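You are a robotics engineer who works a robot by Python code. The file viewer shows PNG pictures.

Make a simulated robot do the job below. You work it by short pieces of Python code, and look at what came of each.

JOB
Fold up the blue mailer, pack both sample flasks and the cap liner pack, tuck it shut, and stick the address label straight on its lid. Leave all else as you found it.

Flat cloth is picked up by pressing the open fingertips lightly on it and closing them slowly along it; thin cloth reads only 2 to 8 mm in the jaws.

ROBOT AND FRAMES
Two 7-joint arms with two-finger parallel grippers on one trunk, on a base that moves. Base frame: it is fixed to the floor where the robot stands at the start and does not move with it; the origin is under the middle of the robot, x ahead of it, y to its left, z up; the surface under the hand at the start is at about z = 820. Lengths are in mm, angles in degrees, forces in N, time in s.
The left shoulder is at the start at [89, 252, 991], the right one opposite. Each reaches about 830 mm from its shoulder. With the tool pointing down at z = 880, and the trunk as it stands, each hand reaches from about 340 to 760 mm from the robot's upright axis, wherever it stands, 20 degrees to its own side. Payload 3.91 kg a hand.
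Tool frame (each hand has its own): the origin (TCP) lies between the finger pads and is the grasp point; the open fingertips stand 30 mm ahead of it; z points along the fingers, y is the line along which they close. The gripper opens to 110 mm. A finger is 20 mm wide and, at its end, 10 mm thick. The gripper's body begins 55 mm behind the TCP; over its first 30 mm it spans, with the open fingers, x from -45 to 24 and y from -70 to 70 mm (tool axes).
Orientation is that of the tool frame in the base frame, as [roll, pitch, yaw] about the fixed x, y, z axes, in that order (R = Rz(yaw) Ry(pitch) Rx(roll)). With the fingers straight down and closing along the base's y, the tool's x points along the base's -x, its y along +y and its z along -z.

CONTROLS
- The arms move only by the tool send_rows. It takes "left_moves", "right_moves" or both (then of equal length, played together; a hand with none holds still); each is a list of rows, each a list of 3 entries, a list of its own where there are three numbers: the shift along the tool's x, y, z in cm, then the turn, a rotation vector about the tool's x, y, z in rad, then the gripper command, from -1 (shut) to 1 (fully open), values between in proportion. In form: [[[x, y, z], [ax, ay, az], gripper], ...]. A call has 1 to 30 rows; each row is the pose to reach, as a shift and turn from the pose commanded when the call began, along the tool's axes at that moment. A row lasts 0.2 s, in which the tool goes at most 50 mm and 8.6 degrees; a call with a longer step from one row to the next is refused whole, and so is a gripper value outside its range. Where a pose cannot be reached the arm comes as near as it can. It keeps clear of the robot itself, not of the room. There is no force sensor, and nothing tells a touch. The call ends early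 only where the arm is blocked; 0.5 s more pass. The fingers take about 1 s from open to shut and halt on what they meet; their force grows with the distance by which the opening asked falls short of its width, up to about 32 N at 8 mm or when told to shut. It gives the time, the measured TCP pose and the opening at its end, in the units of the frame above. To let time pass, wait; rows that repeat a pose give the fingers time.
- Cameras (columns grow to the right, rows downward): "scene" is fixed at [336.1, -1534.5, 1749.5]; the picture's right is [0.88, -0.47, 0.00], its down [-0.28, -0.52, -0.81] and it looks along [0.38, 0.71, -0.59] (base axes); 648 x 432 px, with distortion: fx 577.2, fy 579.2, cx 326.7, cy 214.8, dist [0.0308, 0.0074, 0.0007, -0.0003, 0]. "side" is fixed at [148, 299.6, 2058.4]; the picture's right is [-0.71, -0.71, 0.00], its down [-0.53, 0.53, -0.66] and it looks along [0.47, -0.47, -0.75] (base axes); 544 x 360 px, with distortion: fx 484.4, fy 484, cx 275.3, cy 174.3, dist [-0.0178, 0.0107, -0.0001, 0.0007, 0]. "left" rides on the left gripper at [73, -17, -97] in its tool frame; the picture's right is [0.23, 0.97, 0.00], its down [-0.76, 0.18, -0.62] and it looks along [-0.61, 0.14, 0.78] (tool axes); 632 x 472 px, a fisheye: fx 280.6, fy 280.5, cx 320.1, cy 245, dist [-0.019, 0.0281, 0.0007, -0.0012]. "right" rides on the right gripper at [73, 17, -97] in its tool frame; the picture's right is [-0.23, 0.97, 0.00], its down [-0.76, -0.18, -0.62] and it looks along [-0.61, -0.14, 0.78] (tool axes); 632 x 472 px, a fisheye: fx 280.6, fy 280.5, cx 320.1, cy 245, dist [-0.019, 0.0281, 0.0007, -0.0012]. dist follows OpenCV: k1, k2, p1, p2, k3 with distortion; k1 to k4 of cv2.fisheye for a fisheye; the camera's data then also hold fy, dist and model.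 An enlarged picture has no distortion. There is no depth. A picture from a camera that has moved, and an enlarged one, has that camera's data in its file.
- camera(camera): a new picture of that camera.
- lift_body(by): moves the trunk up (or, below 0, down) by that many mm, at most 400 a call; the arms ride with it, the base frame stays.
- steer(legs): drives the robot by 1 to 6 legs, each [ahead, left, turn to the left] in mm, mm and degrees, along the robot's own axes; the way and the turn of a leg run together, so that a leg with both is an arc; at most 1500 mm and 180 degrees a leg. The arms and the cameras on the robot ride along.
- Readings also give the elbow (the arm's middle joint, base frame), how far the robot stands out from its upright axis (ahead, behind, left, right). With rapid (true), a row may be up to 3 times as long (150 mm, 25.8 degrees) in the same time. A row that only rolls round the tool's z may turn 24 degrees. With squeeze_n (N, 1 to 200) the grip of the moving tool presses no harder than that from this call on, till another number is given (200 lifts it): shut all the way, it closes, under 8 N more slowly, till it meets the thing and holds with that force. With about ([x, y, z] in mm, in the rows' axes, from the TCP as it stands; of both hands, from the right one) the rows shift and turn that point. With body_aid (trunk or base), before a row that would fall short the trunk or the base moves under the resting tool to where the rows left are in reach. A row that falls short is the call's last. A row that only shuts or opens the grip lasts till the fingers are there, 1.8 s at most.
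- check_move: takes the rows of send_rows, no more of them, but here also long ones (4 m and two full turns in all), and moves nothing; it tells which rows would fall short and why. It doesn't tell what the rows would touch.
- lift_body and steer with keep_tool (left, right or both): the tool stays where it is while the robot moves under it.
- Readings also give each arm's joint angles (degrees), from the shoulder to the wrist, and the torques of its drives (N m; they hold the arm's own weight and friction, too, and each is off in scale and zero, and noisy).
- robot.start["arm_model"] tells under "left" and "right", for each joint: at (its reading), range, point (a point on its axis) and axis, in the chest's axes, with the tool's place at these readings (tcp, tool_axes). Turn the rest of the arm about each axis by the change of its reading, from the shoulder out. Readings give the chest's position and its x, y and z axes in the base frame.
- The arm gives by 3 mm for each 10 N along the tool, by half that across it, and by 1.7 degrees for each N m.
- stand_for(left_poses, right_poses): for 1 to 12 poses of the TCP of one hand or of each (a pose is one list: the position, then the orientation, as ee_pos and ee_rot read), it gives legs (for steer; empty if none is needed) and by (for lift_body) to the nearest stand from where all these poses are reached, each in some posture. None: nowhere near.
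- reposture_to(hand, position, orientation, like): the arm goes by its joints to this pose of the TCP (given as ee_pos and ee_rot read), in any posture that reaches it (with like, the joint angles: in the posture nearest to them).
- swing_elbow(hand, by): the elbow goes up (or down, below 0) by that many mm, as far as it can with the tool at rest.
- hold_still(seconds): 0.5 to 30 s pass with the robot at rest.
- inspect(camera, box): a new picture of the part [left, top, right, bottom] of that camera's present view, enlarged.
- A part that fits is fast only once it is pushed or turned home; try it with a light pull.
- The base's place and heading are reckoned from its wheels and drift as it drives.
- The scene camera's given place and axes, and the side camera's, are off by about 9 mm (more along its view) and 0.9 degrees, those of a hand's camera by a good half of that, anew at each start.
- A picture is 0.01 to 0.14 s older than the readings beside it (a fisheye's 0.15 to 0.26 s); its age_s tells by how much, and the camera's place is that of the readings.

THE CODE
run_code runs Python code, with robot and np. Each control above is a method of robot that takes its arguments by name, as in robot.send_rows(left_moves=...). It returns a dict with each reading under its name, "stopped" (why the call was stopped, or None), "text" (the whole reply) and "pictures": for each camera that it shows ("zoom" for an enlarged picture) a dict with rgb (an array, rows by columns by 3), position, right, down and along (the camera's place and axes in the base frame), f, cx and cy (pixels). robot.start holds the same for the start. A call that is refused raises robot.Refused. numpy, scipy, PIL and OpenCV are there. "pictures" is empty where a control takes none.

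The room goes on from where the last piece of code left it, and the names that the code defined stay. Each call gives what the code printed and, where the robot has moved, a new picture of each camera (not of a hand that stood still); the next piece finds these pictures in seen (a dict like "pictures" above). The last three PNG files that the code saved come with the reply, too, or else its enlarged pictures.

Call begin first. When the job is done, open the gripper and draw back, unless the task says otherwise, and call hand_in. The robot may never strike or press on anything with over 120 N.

Request:
begin()

```text
The code runs in /workdir/runs/start0.
time: 0.0
left_ee_pos: [520.1, 216.0, 1015.6]
left_ee_rot: [-179.9, 0.0, 179.9]
left_grip_width: 110.0
left_joint angles: [140.5, 38.7, -72.6, 93.4, 103.9, -115.2, 59.5]
left_joint torques: [16.87, -0.54, 6.92, -0.97, -0.02, 0.01, 0.01]
left_elbow: [354.8, 434.9, 1067.3]
right_ee_pos: [540.6, -281.6, 958.1]
right_ee_rot: [-179.9, 0.1, 180.0]
right_grip_width: 109.9
right_joint angles: [128.8, 46.3, -66.5, 94.7, 94.2, -115.2, 49.7]
right_joint torques: [15.29, -1.82, 7.14, 0.65, 0.18, 0.06, -0.12]
right_elbow: [338.8, -471.7, 1014.6]
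trunk travel left (down, up): [-250.0, 264.0]
robot x, y, heading: [1.5, 2.2, -0.1]
stands out: [593.0, 321.0, 514.0, 551.0]
chest position: [72.6, 0.8, 1003.7]
chest axes: [[0.8068, 0.0, -0.5908], [0.0, 1.0, 0.0], [0.5908, 0.0, 0.8068]]
at 0 s; pictures: scene, right, left, side
```

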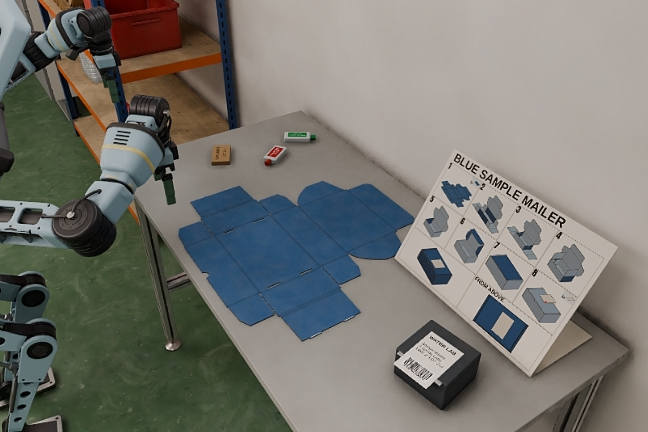

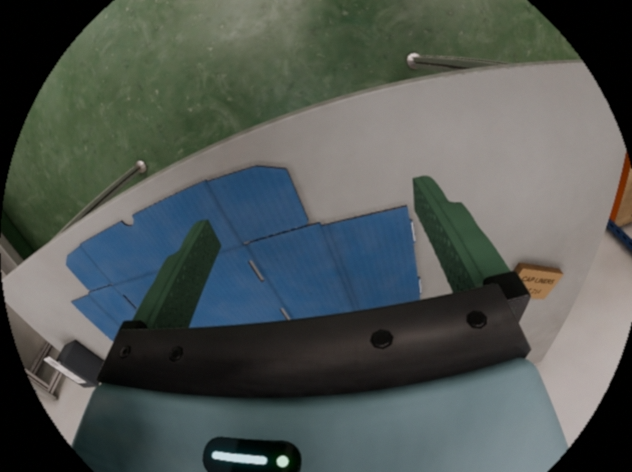

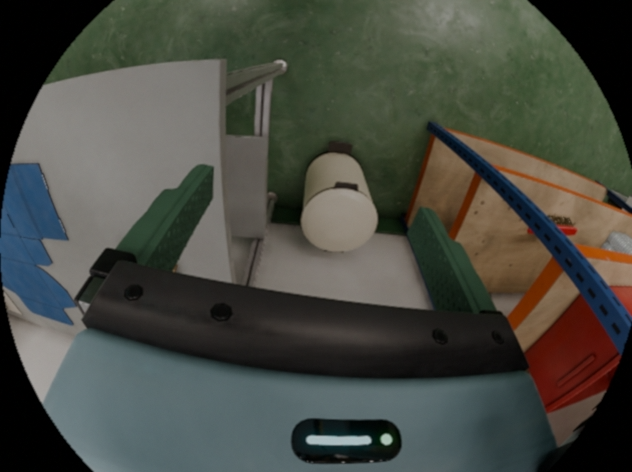

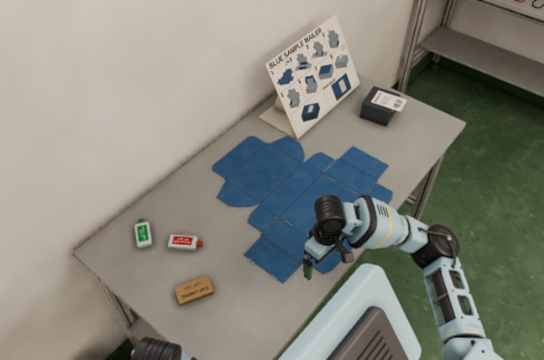

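```python
import json
from PIL import Image
print(robot.start.keys())
print(robot.start['arm_model'])
r=robot.inspect(camera='scene', box=[390,140,620,385])
Image.fromarray(r['pictures']['zoom']['rgb']).save('a.png')
print(r['text'])
print({k:v for k,v in r['pictures']['zoom'].items() if k!='rgb'}, r['pictures']['zoom']['rgb'].shape)
r=robot.inspect(camera='scene', box=[170,165,420,350])
Image.fromarray(r['pictures']['zoom']['rgb']).save('b.png')
r=robot.inspect(camera='scene', box=[385,310,490,415])
Image.fromarray(r['pictures']['zoom']['rgb']).save('c.png')
```

```text
dict_keys(['stopped', 'text', 'time', 'left_ee_pos', 'left_ee_rot', 'left_grip_width', 'left_joint angles', 'left_joint torques', 'left_elbow', 'right_ee_pos', 'right_ee_rot', 'right_grip_width', 'right_joint angles', 'right_joint torques', 'right_elbow', 'trunk travel left (down, up)', 'robot x, y, heading', 'stands out', 'chest position', 'chest axes', 'pictures', 'arm_model'])
{'left': {'at': [140.48, 38.73, -72.58, 93.39, 103.94, -115.17, 59.55], 'range': [[-66.0, 170.0], [-23.0, 147.0], [-147.0, 147.0], [2.0, 144.0], [-164.0, 164.0], [-115.0, 115.0], [-172.0, 172.0]], 'point': [[20.0, 182.0, 0.0], [20.0, 252.0, 0.0], [69.6, 314.5, 60.1], [189.7, 437.9, 219.8], [216.5, 378.6, 299.4], [241.4, 215.7, 427.7], [273.9, 215.7, 383.3]], 'axis': [[0.0, -1.0, 0.0], [-0.7714, 0.0, 0.6363], [-0.4964, -0.6256, -0.6018], [0.8552, -0.2336, -0.4626], [-0.1192, 0.78, -0.6143], [-0.6956, -0.5071, -0.509], [-0.5906, 0.0001, 0.807]], 'slides': [False, False, False, False, False, False, False], 'tcp': [353.6, 215.6, 274.4], 'tool_axes': [[-0.807, -0.0004, -0.5906], [-0.0003, 1.0, -0.0003], [0.5906, -0.0001, -0.807]]}, 'right': {'at': [128.83, 46.34, -66.46, 94.73, 94.24, -115.17, 49.73], 'range': [[-66.0, 170.0], [-23.0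, 147.0], [-147.0, 147.0], [2.0, 144.0], [-164.0, 164.0], [-115.0, 115.0], [-172.0, 172.0]], 'point': [[20.0, -182.0, 0.0], [20.0, -252.0, 0.0], [73.7, -324.2, 43.2], [207.0, -473.8, 165.9], [245.4, -426.0, 248.3], [291.6, -281.8, 392.2], [324.1, -281.8, 347.8]], 'axis': [[0.0, -1.0, 0.0], [0.627, 0.0, -0.779], [0.5378, -0.7235, 0.4328], [-0.7999, -0.2757, 0.533], [0.221, 0.6904, 0.6888], [0.6155, -0.6466, 0.4506], [0.5907, 0.0, -0.8069]], 'slides': [False, False, False, False, False, False, False], 'tcp': [403.8, -281.8, 238.9], 'tool_axes': [[-0.8069, 0.0004, -0.5907], [0.0003, 1.0, 0.0002], [0.5907, 0.0, -0.8069]]}}
1.79 times; it has an f, cx and cy of its own
{'position': array([  336.1, -1534.5,  1749.5]), 'right': array([ 0.8821, -0.471 ,  0.    ]), 'down': array([-0.2782, -0.521 , -0.8069]), 'along': array([ 0.3801,  0.7118, -0.5906]), 'f': 1034.0, 'cx': 66.5, 'cy': 133.4, 'age_s': 0.04} (436, 648, 3)
at 0 s; pictures: a.png, b.png, c.png
```

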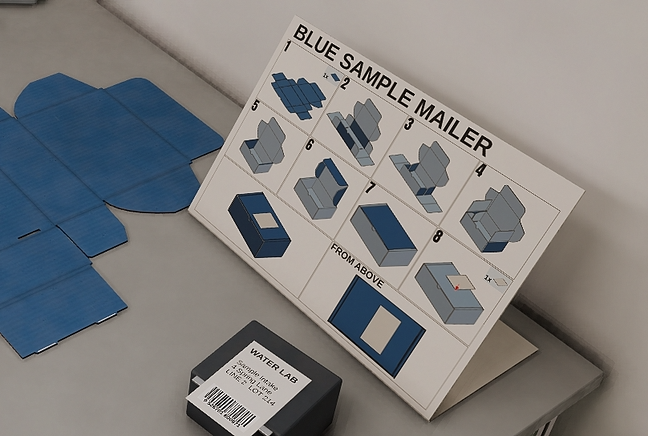

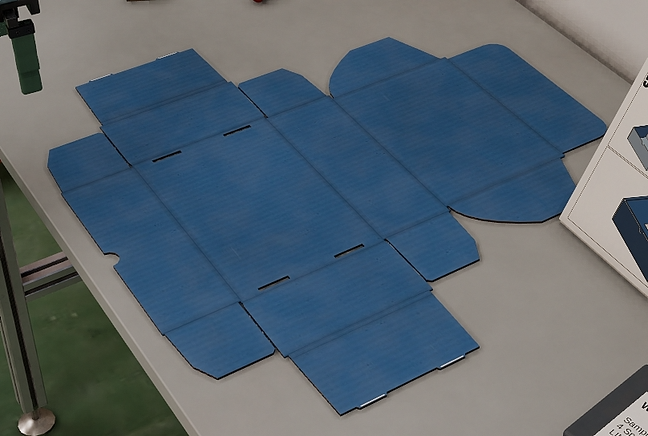

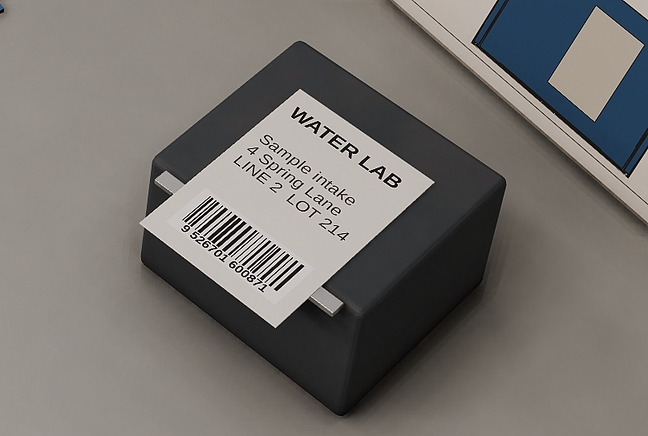

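```python
def zoom(cam, box, fn):
    r=robot.inspect(camera=cam, box=box)
    Image.fromarray(r['pictures']['zoom']['rgb']).save(fn)
    return r['pictures']['zoom']
zoom('scene',[425,160,535,235],'a.png')
zoom('scene',[495,195,605,290],'b.png')
zoom('scene',[405,200,515,295],'c.png')
```

```text
at 0 s; pictures: a.png, b.png, c.png
```

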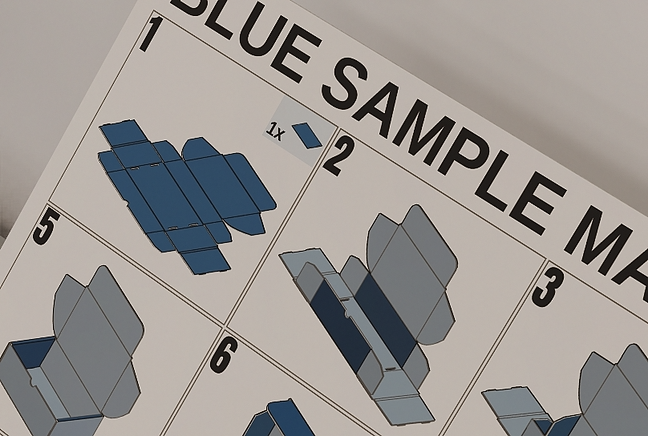

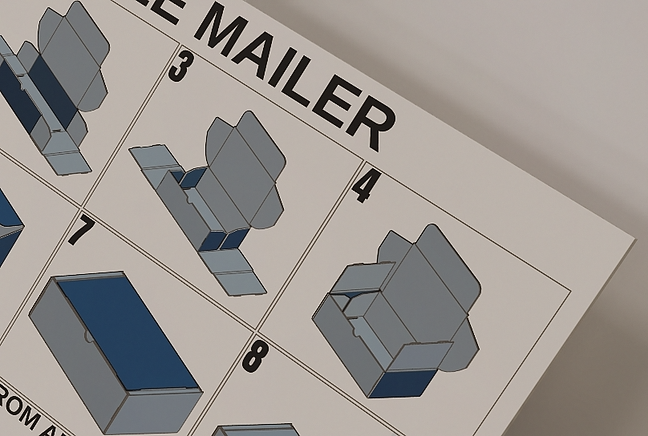

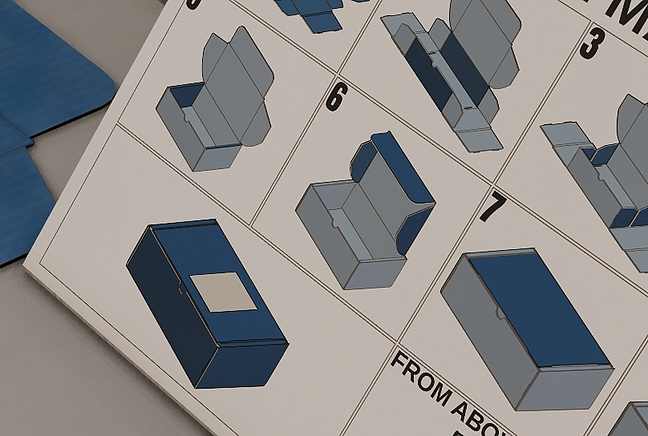

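```python
zoom('scene',[465,265,585,355],'a.png')
zoom('scene',[200,115,325,180],'b.png')
zoom('side',[260,10,370,140],'c.png')
```

```text
at 0 s; pictures: a.png, b.png, c.png
```

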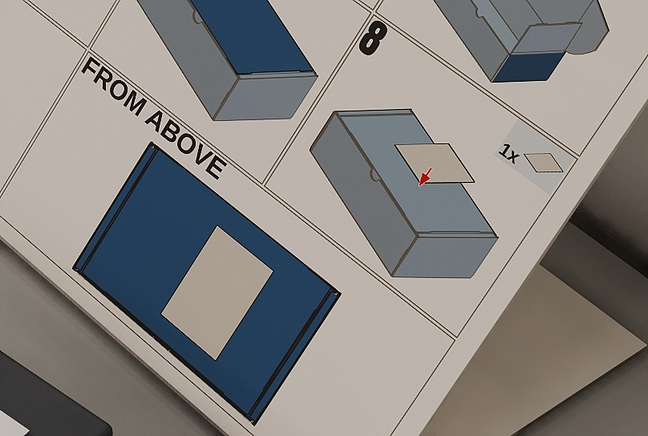

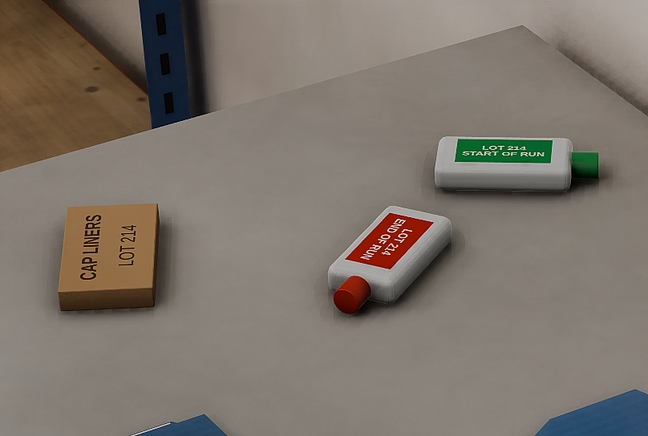

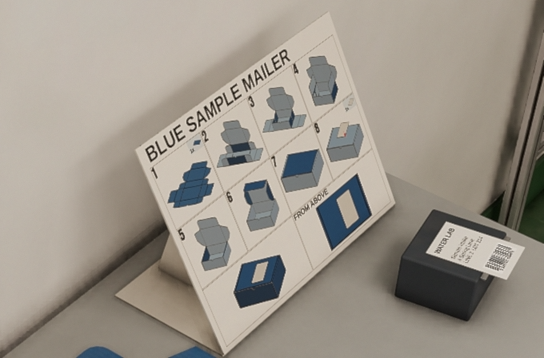

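```python
import cv2
from scipy.spatial.transform import Rotation as Rot
np.set_printoptions(precision=1, suppress=True, linewidth=160)
print({k:(v if k!='rgb' else v.shape) for k,v in robot.start['pictures']['scene'].items()})
print({k:(v if k!='rgb' else v.shape) for k,v in robot.start['pictures']['right'].items()})
def proj(p, P):
    P=np.asarray(P,float); sh=P.shape[:-1]; P=P.reshape(-1,3)
    d=P-np.array(p['position'])
    X=d@np.array(p['right']); Y=d@np.array(p['down']); Z=d@np.array(p['along'])
    fx=p['f']; fy=p.get('fy',fx); dist=p.get('dist',None); model=p.get('model',None)
    if dist is None:
        u=X/Z; v=Y/Z
    elif len(dist)==4:
        r=np.hypot(X,Y); th=np.arctan2(r,Z); k=dist
        td=th*(1+k[0]*th**2+k[1]*th**4+k[2]*th**6+k[3]*th**8)
        s=td/np.maximum(r,1e-9); u=X*s; v=Y*s
    else:
        x=X/Z;y=Y/Z;r2=x*x+y*y;k1,k2,p1,p2,k3=dist
        c=1+k1*r2+k2*r2*r2+k3*r2**3
        u=x*c+2*p1*x*y+p2*(r2+2*x*x); v=y*c+p1*(r2+2*y*y)+2*p2*x*y
    return np.stack([fx*u+p['cx'],fy*v+p['cy']],-1).reshape(sh+(2,))
def ray(p, uv):
    fx=p['f']; fy=p.get('fy',fx); dist=p.get('dist',None)
    u=(uv[0]-p['cx'])/fx; v=(uv[1]-p['cy'])/fy
    if dist is None: d=np.array([u,v,1.])
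    elif len(dist)==4:
        td=np.hypot(u,v); th=td; k=dist
        for i in range(30): th=td/(1+k[0]*th**2+k[1]*th**4+k[2]*th**6+k[3]*th**8)
        d=np.array([np.sin(th)*u/max(td,1e-9),np.sin(th)*v/max(td,1e-9),np.cos(th)])
    else:
        x,y=u,v;k1,k2,p1,p2,k3=dist
        for i in range(20):
            r2=x*x+y*y;c=1+k1*r2+k2*r2*r2+k3*r2**3
            x=(u-2*p1*x*y-p2*(r2+2*x*x))/c; y=(v-p1*(r2+2*y*y)-2*p2*x*y)/c
        d=np.array([x,y,1.])
    w=d[0]*np.array(p['right'])+d[1]*np.array(p['down'])+d[2]*np.array(p['along'])
    return np.array(p['position'],float), w/np.linalg.norm(w)
def onz(p,uv,z):
    o,d=ray(p,uv); return o+d*(z-o[2])/d[2]
def tri(obs):
    A=np.zeros((3,3));b=np.zeros(3);rs=[]
    for p,uv in obs:
        o,d=ray(p,uv); M=np.eye(3)-np.outer(d,d); A+=M;b+=M@o;rs.append((o,M))
    X=np.linalg.solve(A,b); return X,[round(float(np.linalg.norm(M@(X-o))),1) for o,M in rs]
def topview(p,x0,x1,y0,y1,z,s=1.0,grid=50):
    # up = +x, left = +y
    xs=np.arange(x1,x0,-1/s); ys=np.arange(y1,y0,-1/s)
    XX,YY=np.meshgrid(xs,ys,indexing='ij')
    uv=proj(p,np.stack([XX,YY,np.full_like(XX,z)],-1)).astype(np.float32)
    im=cv2.remap(np.ascontiguousarray(p['rgb']),uv[...,0],uv[...,1],cv2.INTER_CUBIC)
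    if grid:
        for x in np.arange(np.ceil(x0/grid)*grid,x1,grid):
            r=int(round((x1-x)*s)); cv2.line(im,(0,r),(8,r),(255,255,0),1); cv2.putText(im,str(int(x)),(10,r+4),0,0.35,(255,255,0),1)
            for y in np.arange(np.ceil(y0/grid)*grid,y1,grid):
                c=int(round((y1-y)*s)); cv2.circle(im,(c,r),1,(255,255,0),-1)
        for y in np.arange(np.ceil(y0/grid)*grid,y1,grid):
            c=int(round((y1-y)*s)); cv2.putText(im,str(int(y)),(c-14,12),0,0.35,(255,255,0),1)
    return im
def save(im,fn): Image.fromarray(im).save(fn)
zs=zoom('scene',[170,165,420,350],'a.png')
save(topview(zs,380,1050,-900,-200,823,1.4),'a.png')
save(topview(robot.start['pictures']['scene'],300,1200,-1300,150,820,0.8,100),'b.png')
save(topview(robot.start['pictures']['side'],300,1200,-1300,150,820,0.8,100),'c.png')
```

```text
{'position': array([  336.1, -1534.5,  1749.5]), 'right': array([ 0.9, -0.5,  0. ]), 'down': array([-0.3, -0.5, -0.8]), 'along': array([ 0.4,  0.7, -0.6]), 'f': 577.2, 'cx': 326.7, 'cy': 214.8, 'fy': 579.2, 'dist': array([ 0.,  0.,  0., -0.,  0.]), 'model': 'radial', 'age_s': 0.04, 'rgb': (432, 648, 3)}
{'position': array([ 468.1, -263.4, 1055.7]), 'right': array([0.2, 1. , 0. ]), 'down': array([ 0.8, -0.2,  0.6]), 'along': array([ 0.6, -0.1, -0.8]), 'f': 280.6, 'cx': 320.1, 'cy': 245.0, 'fy': 280.5, 'dist': array([-0.,  0.,  0., -0.]), 'model': 'fisheye', 'age_s': 0.179, 'rgb': (472, 632, 3)}
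at 0 s; pictures: a.png, b.png, c.png
```

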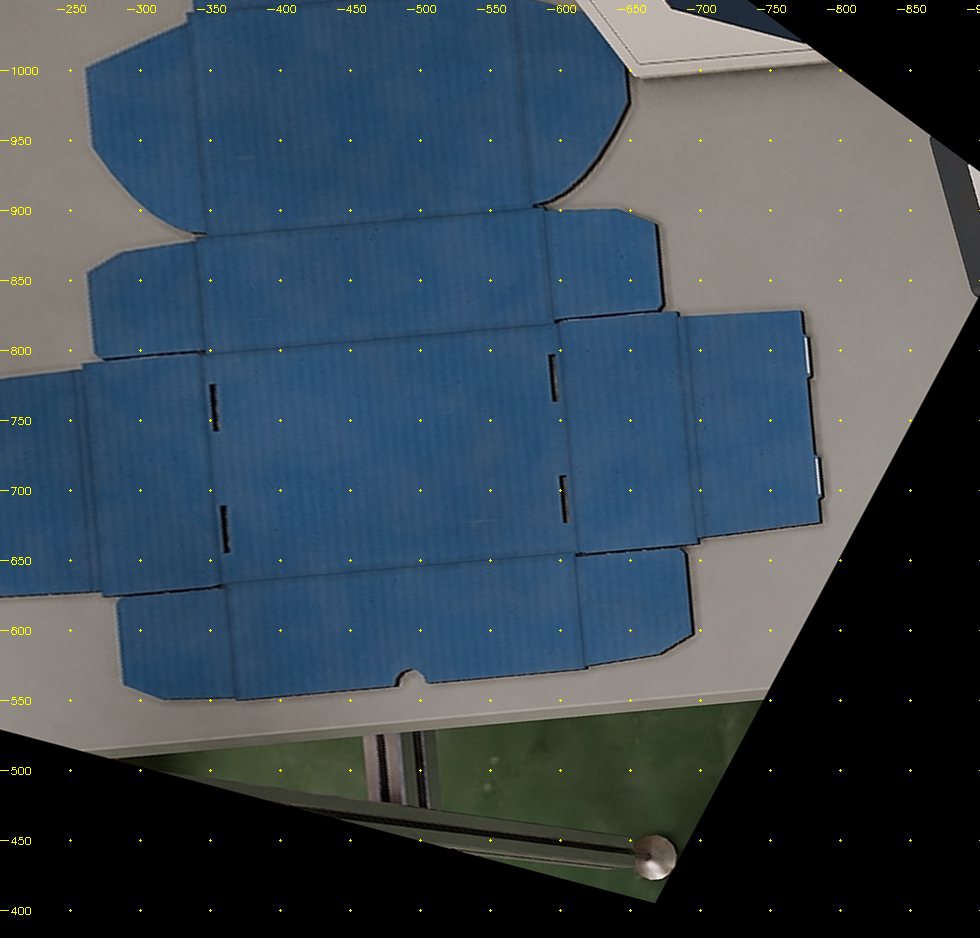

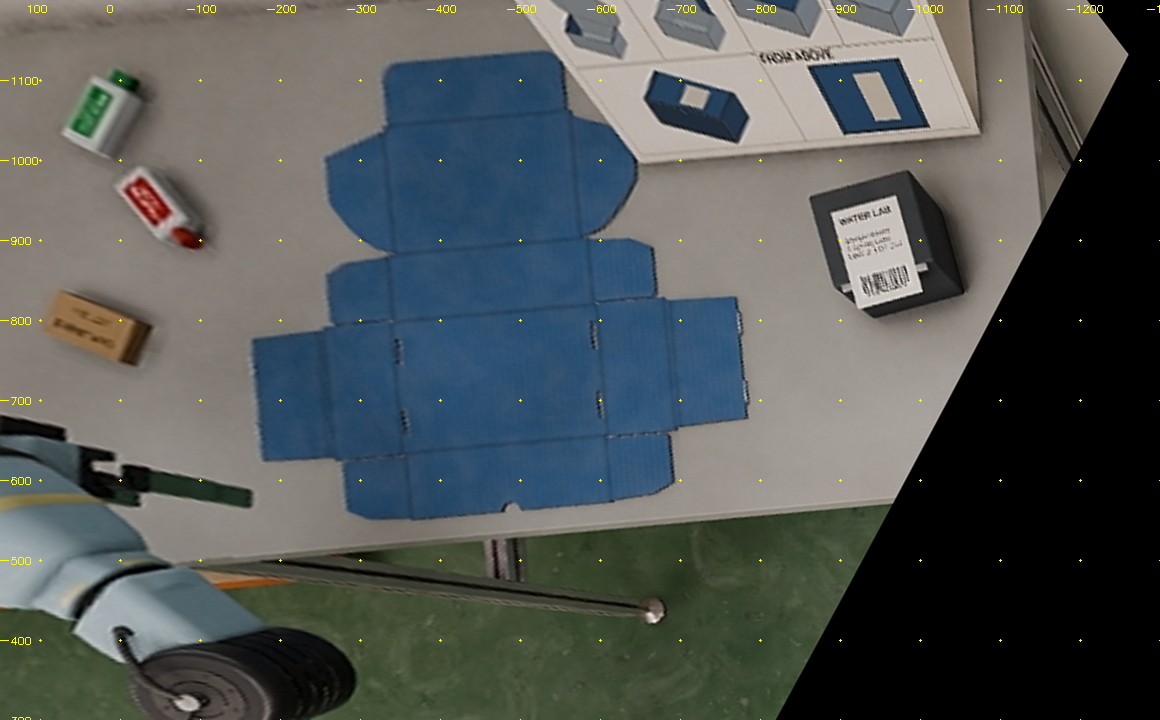

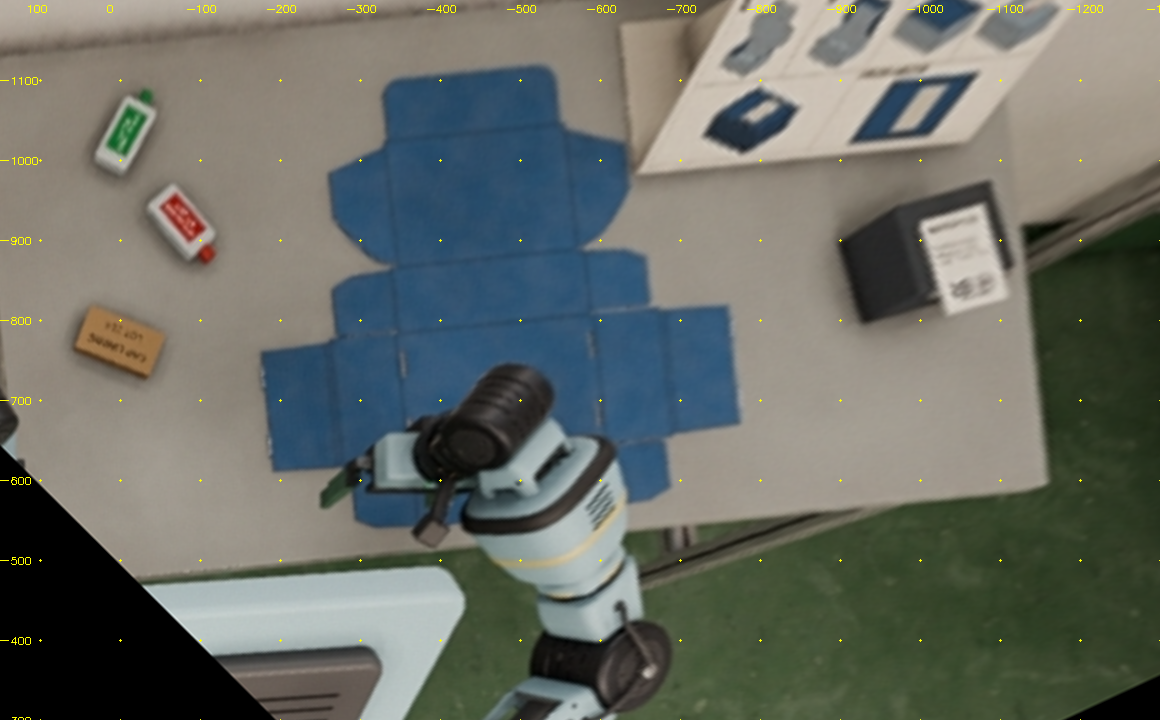

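```python
z0=zoom('scene',[390,140,620,385],'a.png')
cor=np.array([[295,15],[585,191],[429,419],[189,212]],np.float32)
# rays for corners
Pb=[onz(z0,cor[3],821),onz(z0,cor[2],821)]
print(Pb)
W,Hh=1600,1200
H=cv2.getPerspectiveTransform(np.array([[0,0],[W,0],[W,Hh],[0,Hh]],np.float32),cor)
gx,gy=np.meshgrid(np.arange(W),np.arange(Hh))
uv=cv2.perspectiveTransform(np.stack([gx,gy],-1).astype(np.float32).reshape(-1,1,2),H).reshape(Hh,W,2)
d=((uv[...,0]-z0['cx'])/z0['f'])[...,None]*z0['right']+((uv[...,1]-z0['cy'])/z0['f'])[...,None]*z0['down']+z0['along']
PP=z0['position']+d*1000
out=np.zeros((Hh,W,3),np.uint8)
for bx in range(390,620,75):
  for by in range(140,385,55):
    z=robot.inspect(camera='scene',box=[bx-10,by-5,bx+90,by+62])['pictures']['zoom']
    q=proj(z,PP).astype(np.float32)
    m=(q[...,0]>3)&(q[...,0]<z['rgb'].shape[1]-4)&(q[...,1]>3)&(q[...,1]<z['rgb'].shape[0]-4)
    im=cv2.remap(np.ascontiguousarray(z['rgb']),q[...,0],q[...,1],cv2.INTER_CUBIC)
    out[m]=im[m]
save(out,'a.png')
```

```text
[array([ 996.2, -656.6,  821. ]), array([ 1035.2, -1074.8,   821. ])]
Traceback (most recent call last):
  File "code5", line 15, in <module>
    z=robot.inspect(camera='scene',box=[bx-10,by-5,bx+90,by+62])['pictures']['zoom']
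      ~~~~~~~~~~~~~^^^^^^^^^^^^^^^^^^^^^^^^^^^^^^^^^^^^^^^^^^^^^
Refused: 705 is not a number from 0 to 648
at 0 s; pictures: a.png
```

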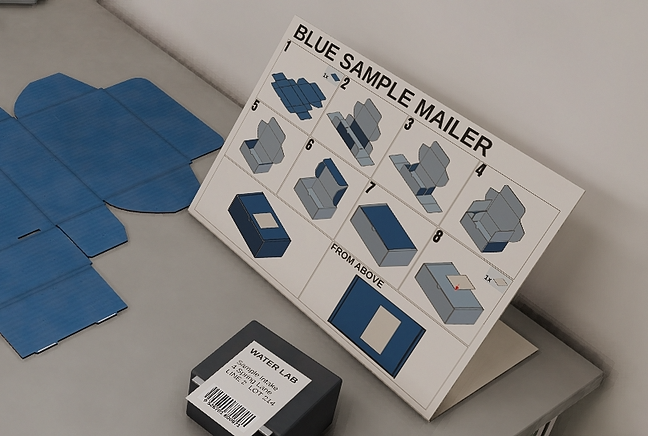

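```python
save(out,'a.png')
```

```text
at 0 s; pictures: a.png
```

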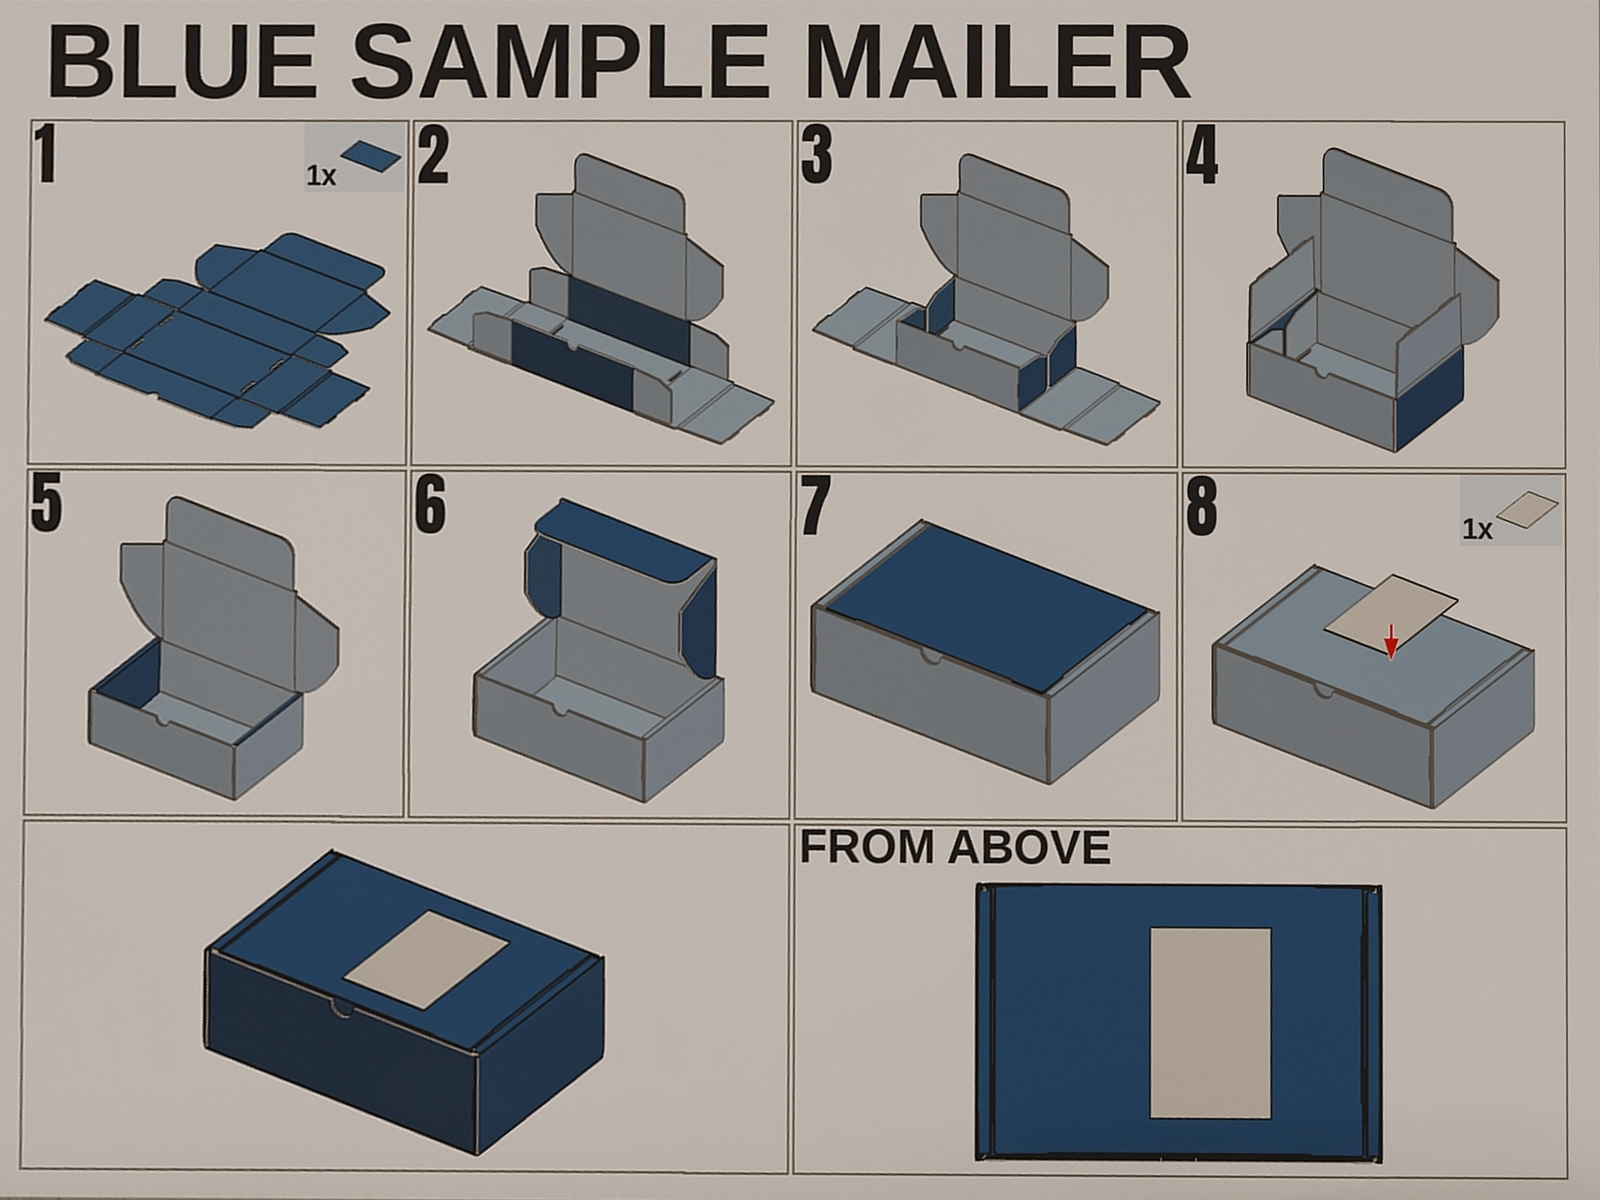

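```python
zoom('scene',[70,80,240,215],'a.png')
zoom('scene',[270,295,370,350],'b.png')
zoom('right',[200,150,440,330],'c.png')
```

```text
at 0 s; pictures: a.png, b.png, c.png
```

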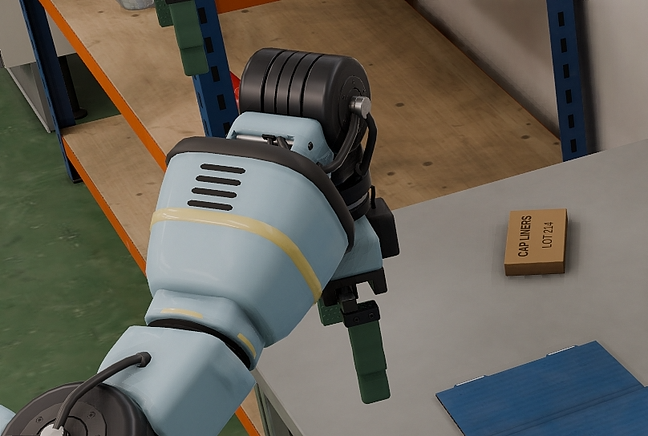

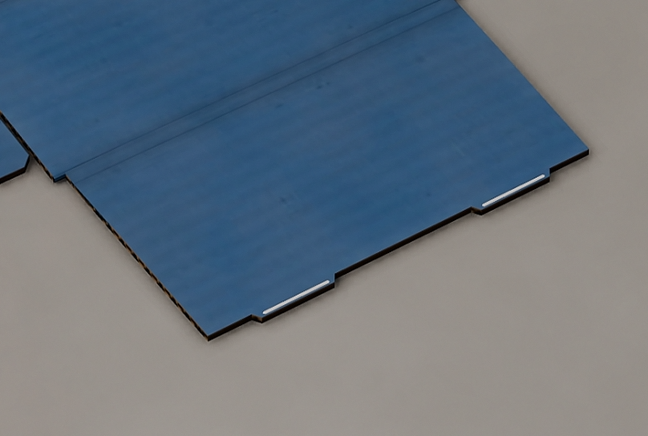

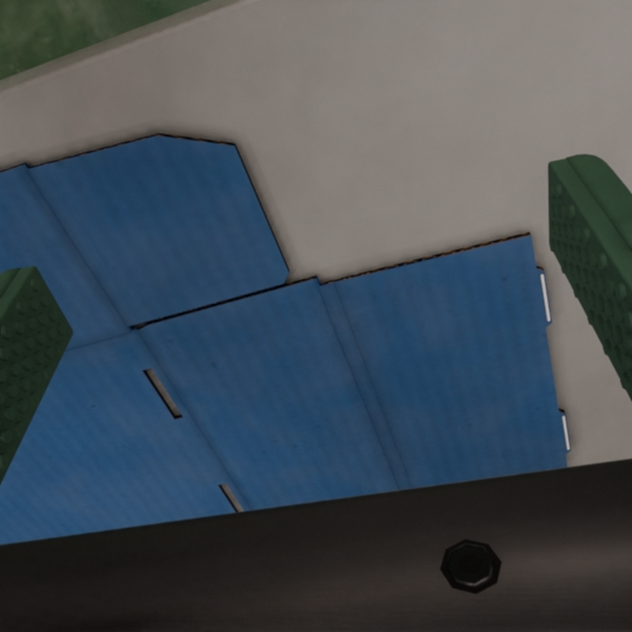

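```python
last={}
def upd(r):
    global last
    last.update({k:v for k,v in r.items() if k not in('pictures','text')})
    if r.get('stopped'): print('STOPPED:',r['stopped'])
    return r
upd(robot.start)
def rpy2R(e): return Rot.from_euler('xyz',e,degrees=True).as_matrix()
def R2rpy(R): return Rot.from_matrix(R).as_euler('xyz',degrees=True)
def meas(h): return np.array(last[h+'_ee_pos'],float), rpy2R(last[h+'_ee_rot'])
cmd={}; grip={'left':1.0,'right':1.0}
def sync(h=None):
    for k in ([h] if h else ['left','right']): cmd[k]=meas(k)
sync()
r=upd(robot.steer(legs=[[0,-545,0],[75,0,5.3]]))
print(r['text'])
sync()
```

```text
time: 6.4
left_ee_pos: [573.6, -271.4, 1016.2]
left_ee_rot: [180.0, -0.1, -174.7]
left_grip_width: 110.0
left_joint angles: [140.5, 38.7, -72.6, 93.4, 103.9, -115.2, 59.5]
left_joint torques: [16.73, -0.71, 6.86, -0.92, -0.01, -0.01, 0.01]
left_elbow: [387.7, -62.0, 1067.1]
right_ee_pos: [638.3, -764.9, 957.6]
right_ee_rot: [-180.0, 0.0, -174.7]
right_grip_width: 109.9
right_joint angles: [128.8, 46.3, -66.5, 94.7, 94.2, -115.2, 49.7]
right_joint torques: [15.54, -1.61, 7.2, 0.9, 0.11, 0.18, 0.02]
right_elbow: [455.1, -974.9, 1015.3]
trunk travel left (down, up): [-250.0, 264.0]
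robot x, y, heading: [79.4, -535.1, 5.2]
stands out: [593.0, 321.0, 514.0, 552.0]
chest position: [146.7, -527.8, 1004.6]
chest axes: [[0.8035, 0.0749, -0.5905], [-0.0928, 0.9957, 0.0001], [0.588, 0.0547, 0.807]]
at 6 s; pictures: scene, right, left, side
```

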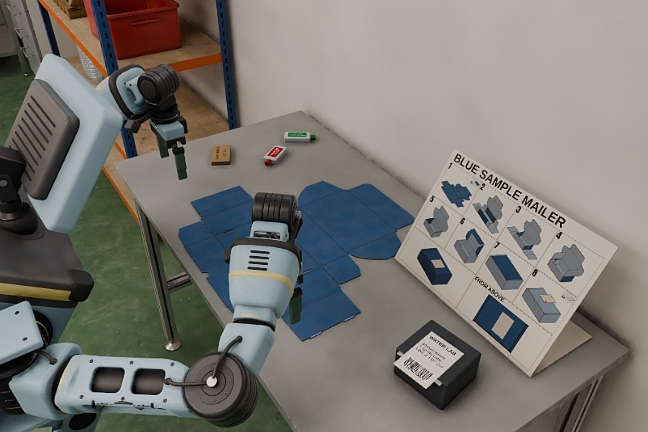

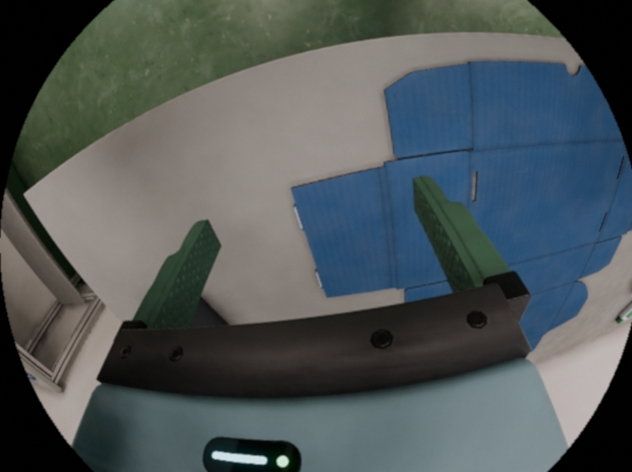

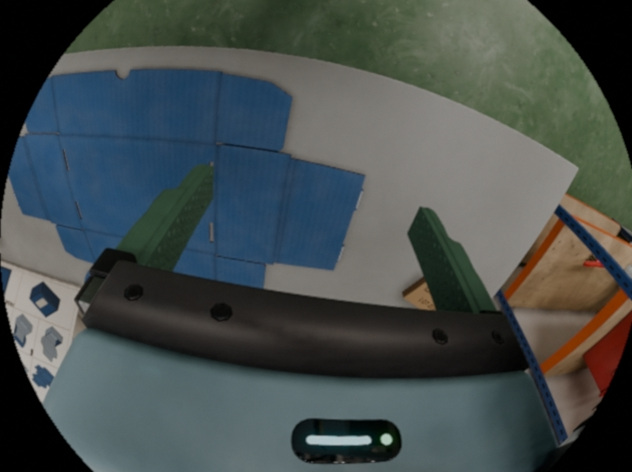

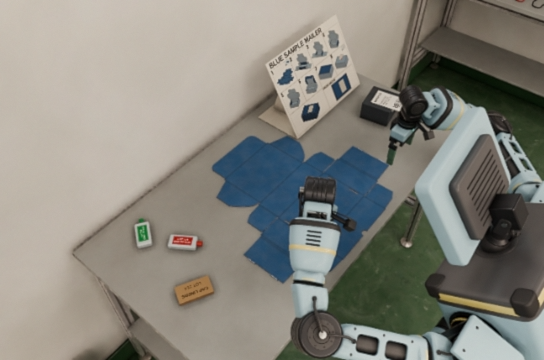

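```python
PSI=np.radians(5.0); O=np.array([727.,-480.,0.])
RT=Rot.from_euler('z',PSI).as_matrix()
def T2B(p): return np.asarray(p,float)@RT.T+O
def B2T(p): return (np.asarray(p,float)-O)@RT
def camT(p):
    q=dict(p); q['position']=B2T(p['position'])
    for k in('right','down','along'): q[k]=np.array(p[k])@RT
    return q
pics0={k:camT(v) for k,v in seen.items()}
save(topview(pics0['left'],-220,250,-340,340,823,1.6),'a.png')
save(topview(pics0['right'],-220,250,-340,340,823,1.6),'b.png')
save(topview(camT(zs),-220,420,-340,340,823,1.6),'c.png')
```

```text
at 6 s; pictures: a.png, b.png, c.png
```

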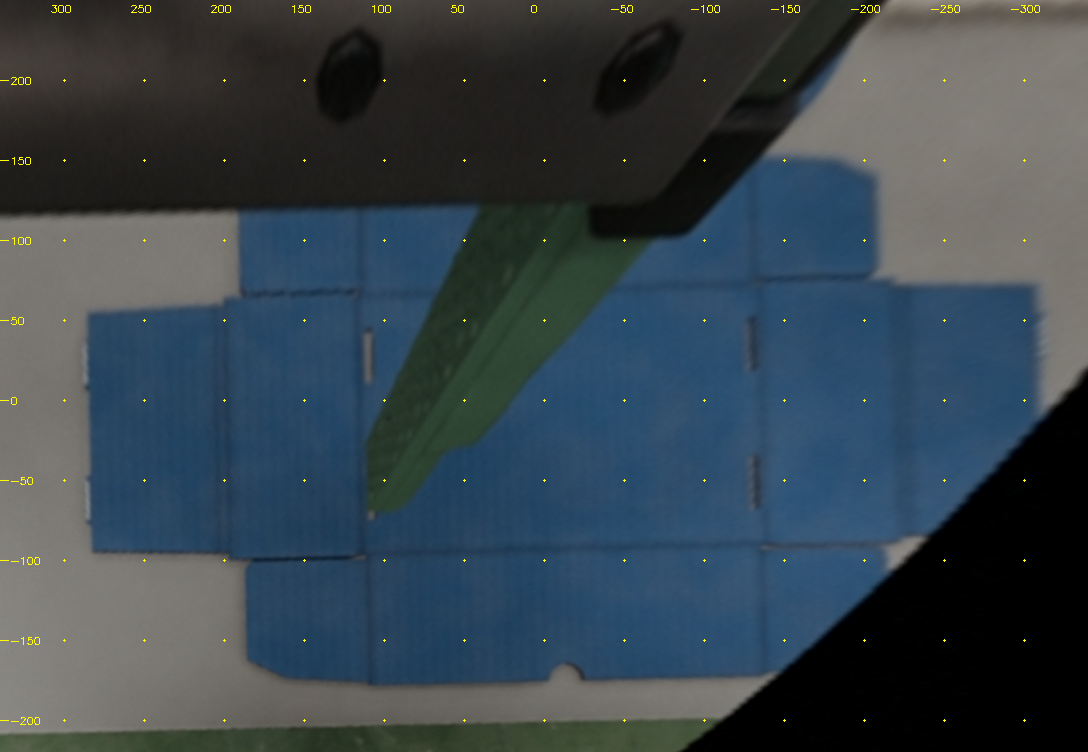

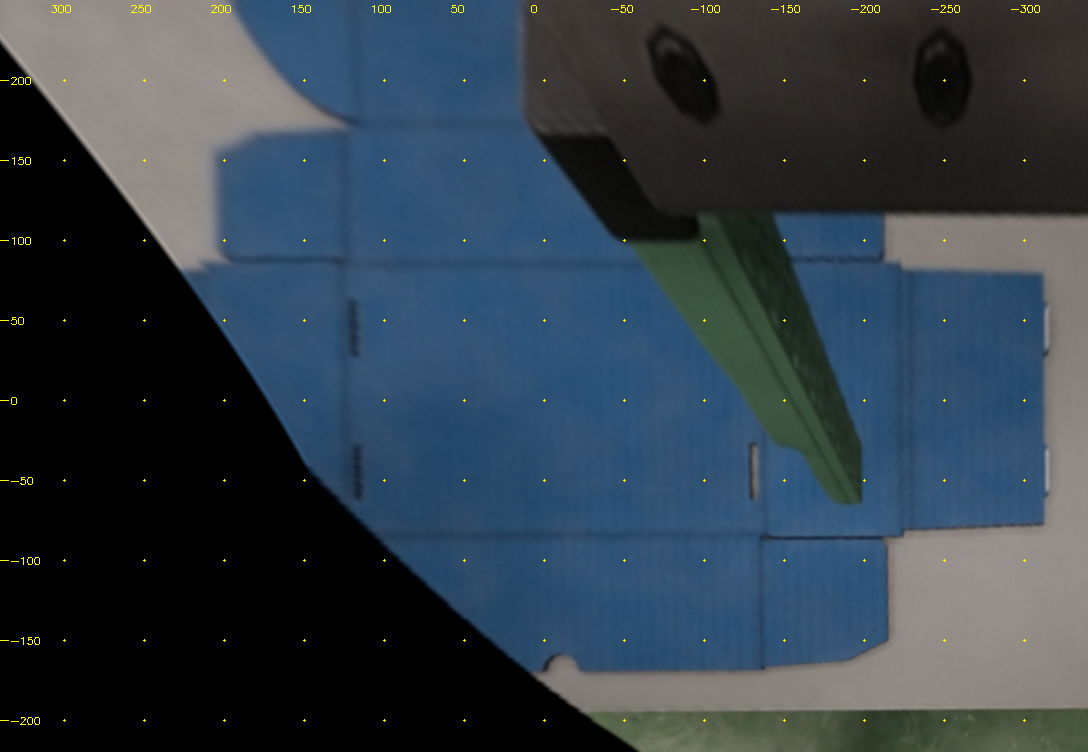

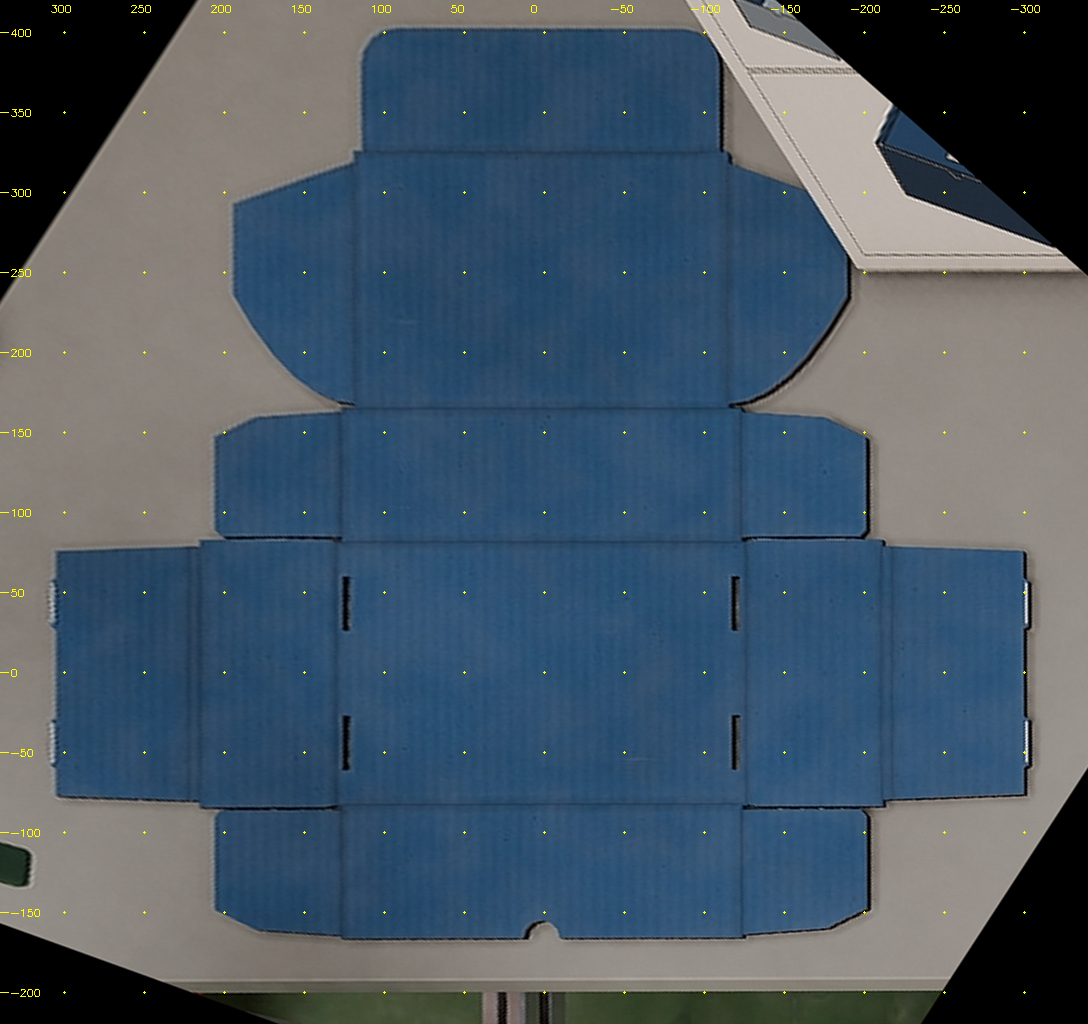

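```python
from scipy.spatial.transform import Slerp
def unit(v): v=np.asarray(v,float); return v/np.linalg.norm(v)
def Rzy(z,y):
    z=unit(z); y=np.asarray(y,float); y=unit(y-z*(y@z)); return np.stack([np.cross(y,z),y,z],1)
def Rzx(z,x):
    z=unit(z); x=np.asarray(x,float); x=unit(x-z*(x@z)); return np.stack([x,np.cross(z,x),z],1)
def Rax(ax,deg): return Rot.from_rotvec(unit(ax)*np.radians(deg)).as_matrix()
EX,EY,EZ=np.eye(3)
DOWN=Rzy([0,0,-1],[0,1,0])
def cT(h): p,R=cmd[h]; return B2T(p), RT.T@R
def mT(h): p,R=meas(h); return B2T(p), RT.T@R
def g2c(w): return float(np.clip(w/55.-1,-1,1))
def dense(h,wps,mm,deg,start=None):
    p0,R0=start if start is not None else cT(h); g0=grip[h]; out=[]
    for w in wps:
        p1=np.asarray(w[0],float) if w[0] is not None else p0
        R1=w[1] if len(w)>1 and w[1] is not None else R0
        g1=g2c(w[2]) if len(w)>2 and w[2] is not None else g0
        rv=Rot.from_matrix(R0.T@R1).as_rotvec()
        n=max(1,int(np.ceil(max(np.linalg.norm(p1-p0)/mm,np.degrees(np.linalg.norm(rv))/deg)-1e-6)))
        for i in range(1,n+1):
            out.append((p0+(p1-p0)*i/n, R0@Rot.from_rotvec(rv*i/n).as_matrix(), g1))
        p0,R0,g0=p1,R1,g1
    return out
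def rows(h,pts):
    p0,R0=cT(h)
    return [[[float(x) for x in R0.T@(p-p0)/10],[float(x) for x in Rot.from_matrix(R0.T@R).as_rotvec()],float(g)] for p,R,g in pts]
def stat(h=None):
    for k in ([h] if h else ['left','right']):
        p,R=mT(k); pc,Rc=cT(k)
        print(k,'p',p,'err',p-pc,'rerr',np.degrees(Rot.from_matrix(R@Rc.T).as_rotvec()),'w',last[k+'_grip_width'],'q',np.round(last[k+'_joint angles']).astype(int),'elb',np.round(B2T(last[k+'_elbow'])))
lastr=None
def play(L=None,R=None,quiet=False,**kw):
    global lastr
    P={k:v for k,v in(('left',L),('right',R)) if v}
    n=max(len(v) for v in P.values())
    for k in P: P[k]=list(P[k])+[P[k][-1]]*(n-len(P[k]))
    i=0
    while i<n:
        j=min(n,i+30)
        # keep each call's total turn below 170 deg
        for k in P:
            R0=cT(k)[1]
            for m in range(i,j):
                if Rot.from_matrix(R0.T@P[k][m][1]).magnitude()>2.9: j=m;break
        r=robot.send_rows(**{k+'_moves':rows(k,v[i:j]) for k,v in P.items()},**kw); lastr=r
        upd(r)
        for k,v in P.items():
            p,Rm,g=v[j-1]; cmd[k]=(T2B(p),RT@Rm); grip[k]=g
        if r['stopped']:
            print(r['text'][:600]); 
            for k in P: stat(k)
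            for k in P: sync(k)
            raise RuntimeError('stopped')
        i=j
    if not quiet:
        for k in P: stat(k)
    return r
def go(h,*wps,mm=35,deg=7,**kw):
    pts=dense(h,wps,mm,deg)
    return play(**{'L' if h=='left' else 'R':pts},**kw)
def go2(wl,wr,mm=35,deg=7,**kw):
    return play(L=dense('left',wl,mm,deg),R=dense('right',wr,mm,deg),**kw)
def chk(h,*wps):
    pts=dense(h,wps,1e4,60)
    r=robot.check_move(**{h+'_moves':rows(h,pts[:30])}); print(h,r['text'])
def shot(c):
    return camT(robot.camera(camera=c)['pictures'][c])
def zoomT(c,box): return camT(robot.inspect(camera=c,box=[int(b) for b in box])['pictures']['zoom'])
stat()
print(B2T(last['chest position']))
chk('left',([-60,100,960],DOWN))
chk('left',([-60,100,1000],Rax(EY,-25)@DOWN))
chk('left',([100,100,960],DOWN))
chk('right',([0,-100,860],DOWN))
print(list(lastr['pictures']) if lastr else None)
```

```text
left p [-134.6  221.2 1016.2] err [0. 0. 0.] rerr [0. 0. 0.] w 110.0 q [ 140   39  -73   93  104 -115   60] elb [-302.  446. 1067.]
right p [-113.2 -276.1  957.6] err [0. 0. 0.] rerr [0. 0. 0.] w 109.9 q [ 129   46  -66   95   94 -115   50] elb [-314. -469. 1015.]
[-582.3    3.  1004.6]
left every row is in reach
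left every row is in reach
left left hand would fall short: row 1 (row 1: the arm is stretched; short by 69.0 mm and 0.0 degrees; no clear posture reaches the last pose from here; it does with the base 200.0 mm ahead and 0.0 to the left; with body_aid the robot looks for a place from which the rows are in reach)
right every row is in reach
None
at 6 s; pictures: scene, side
```

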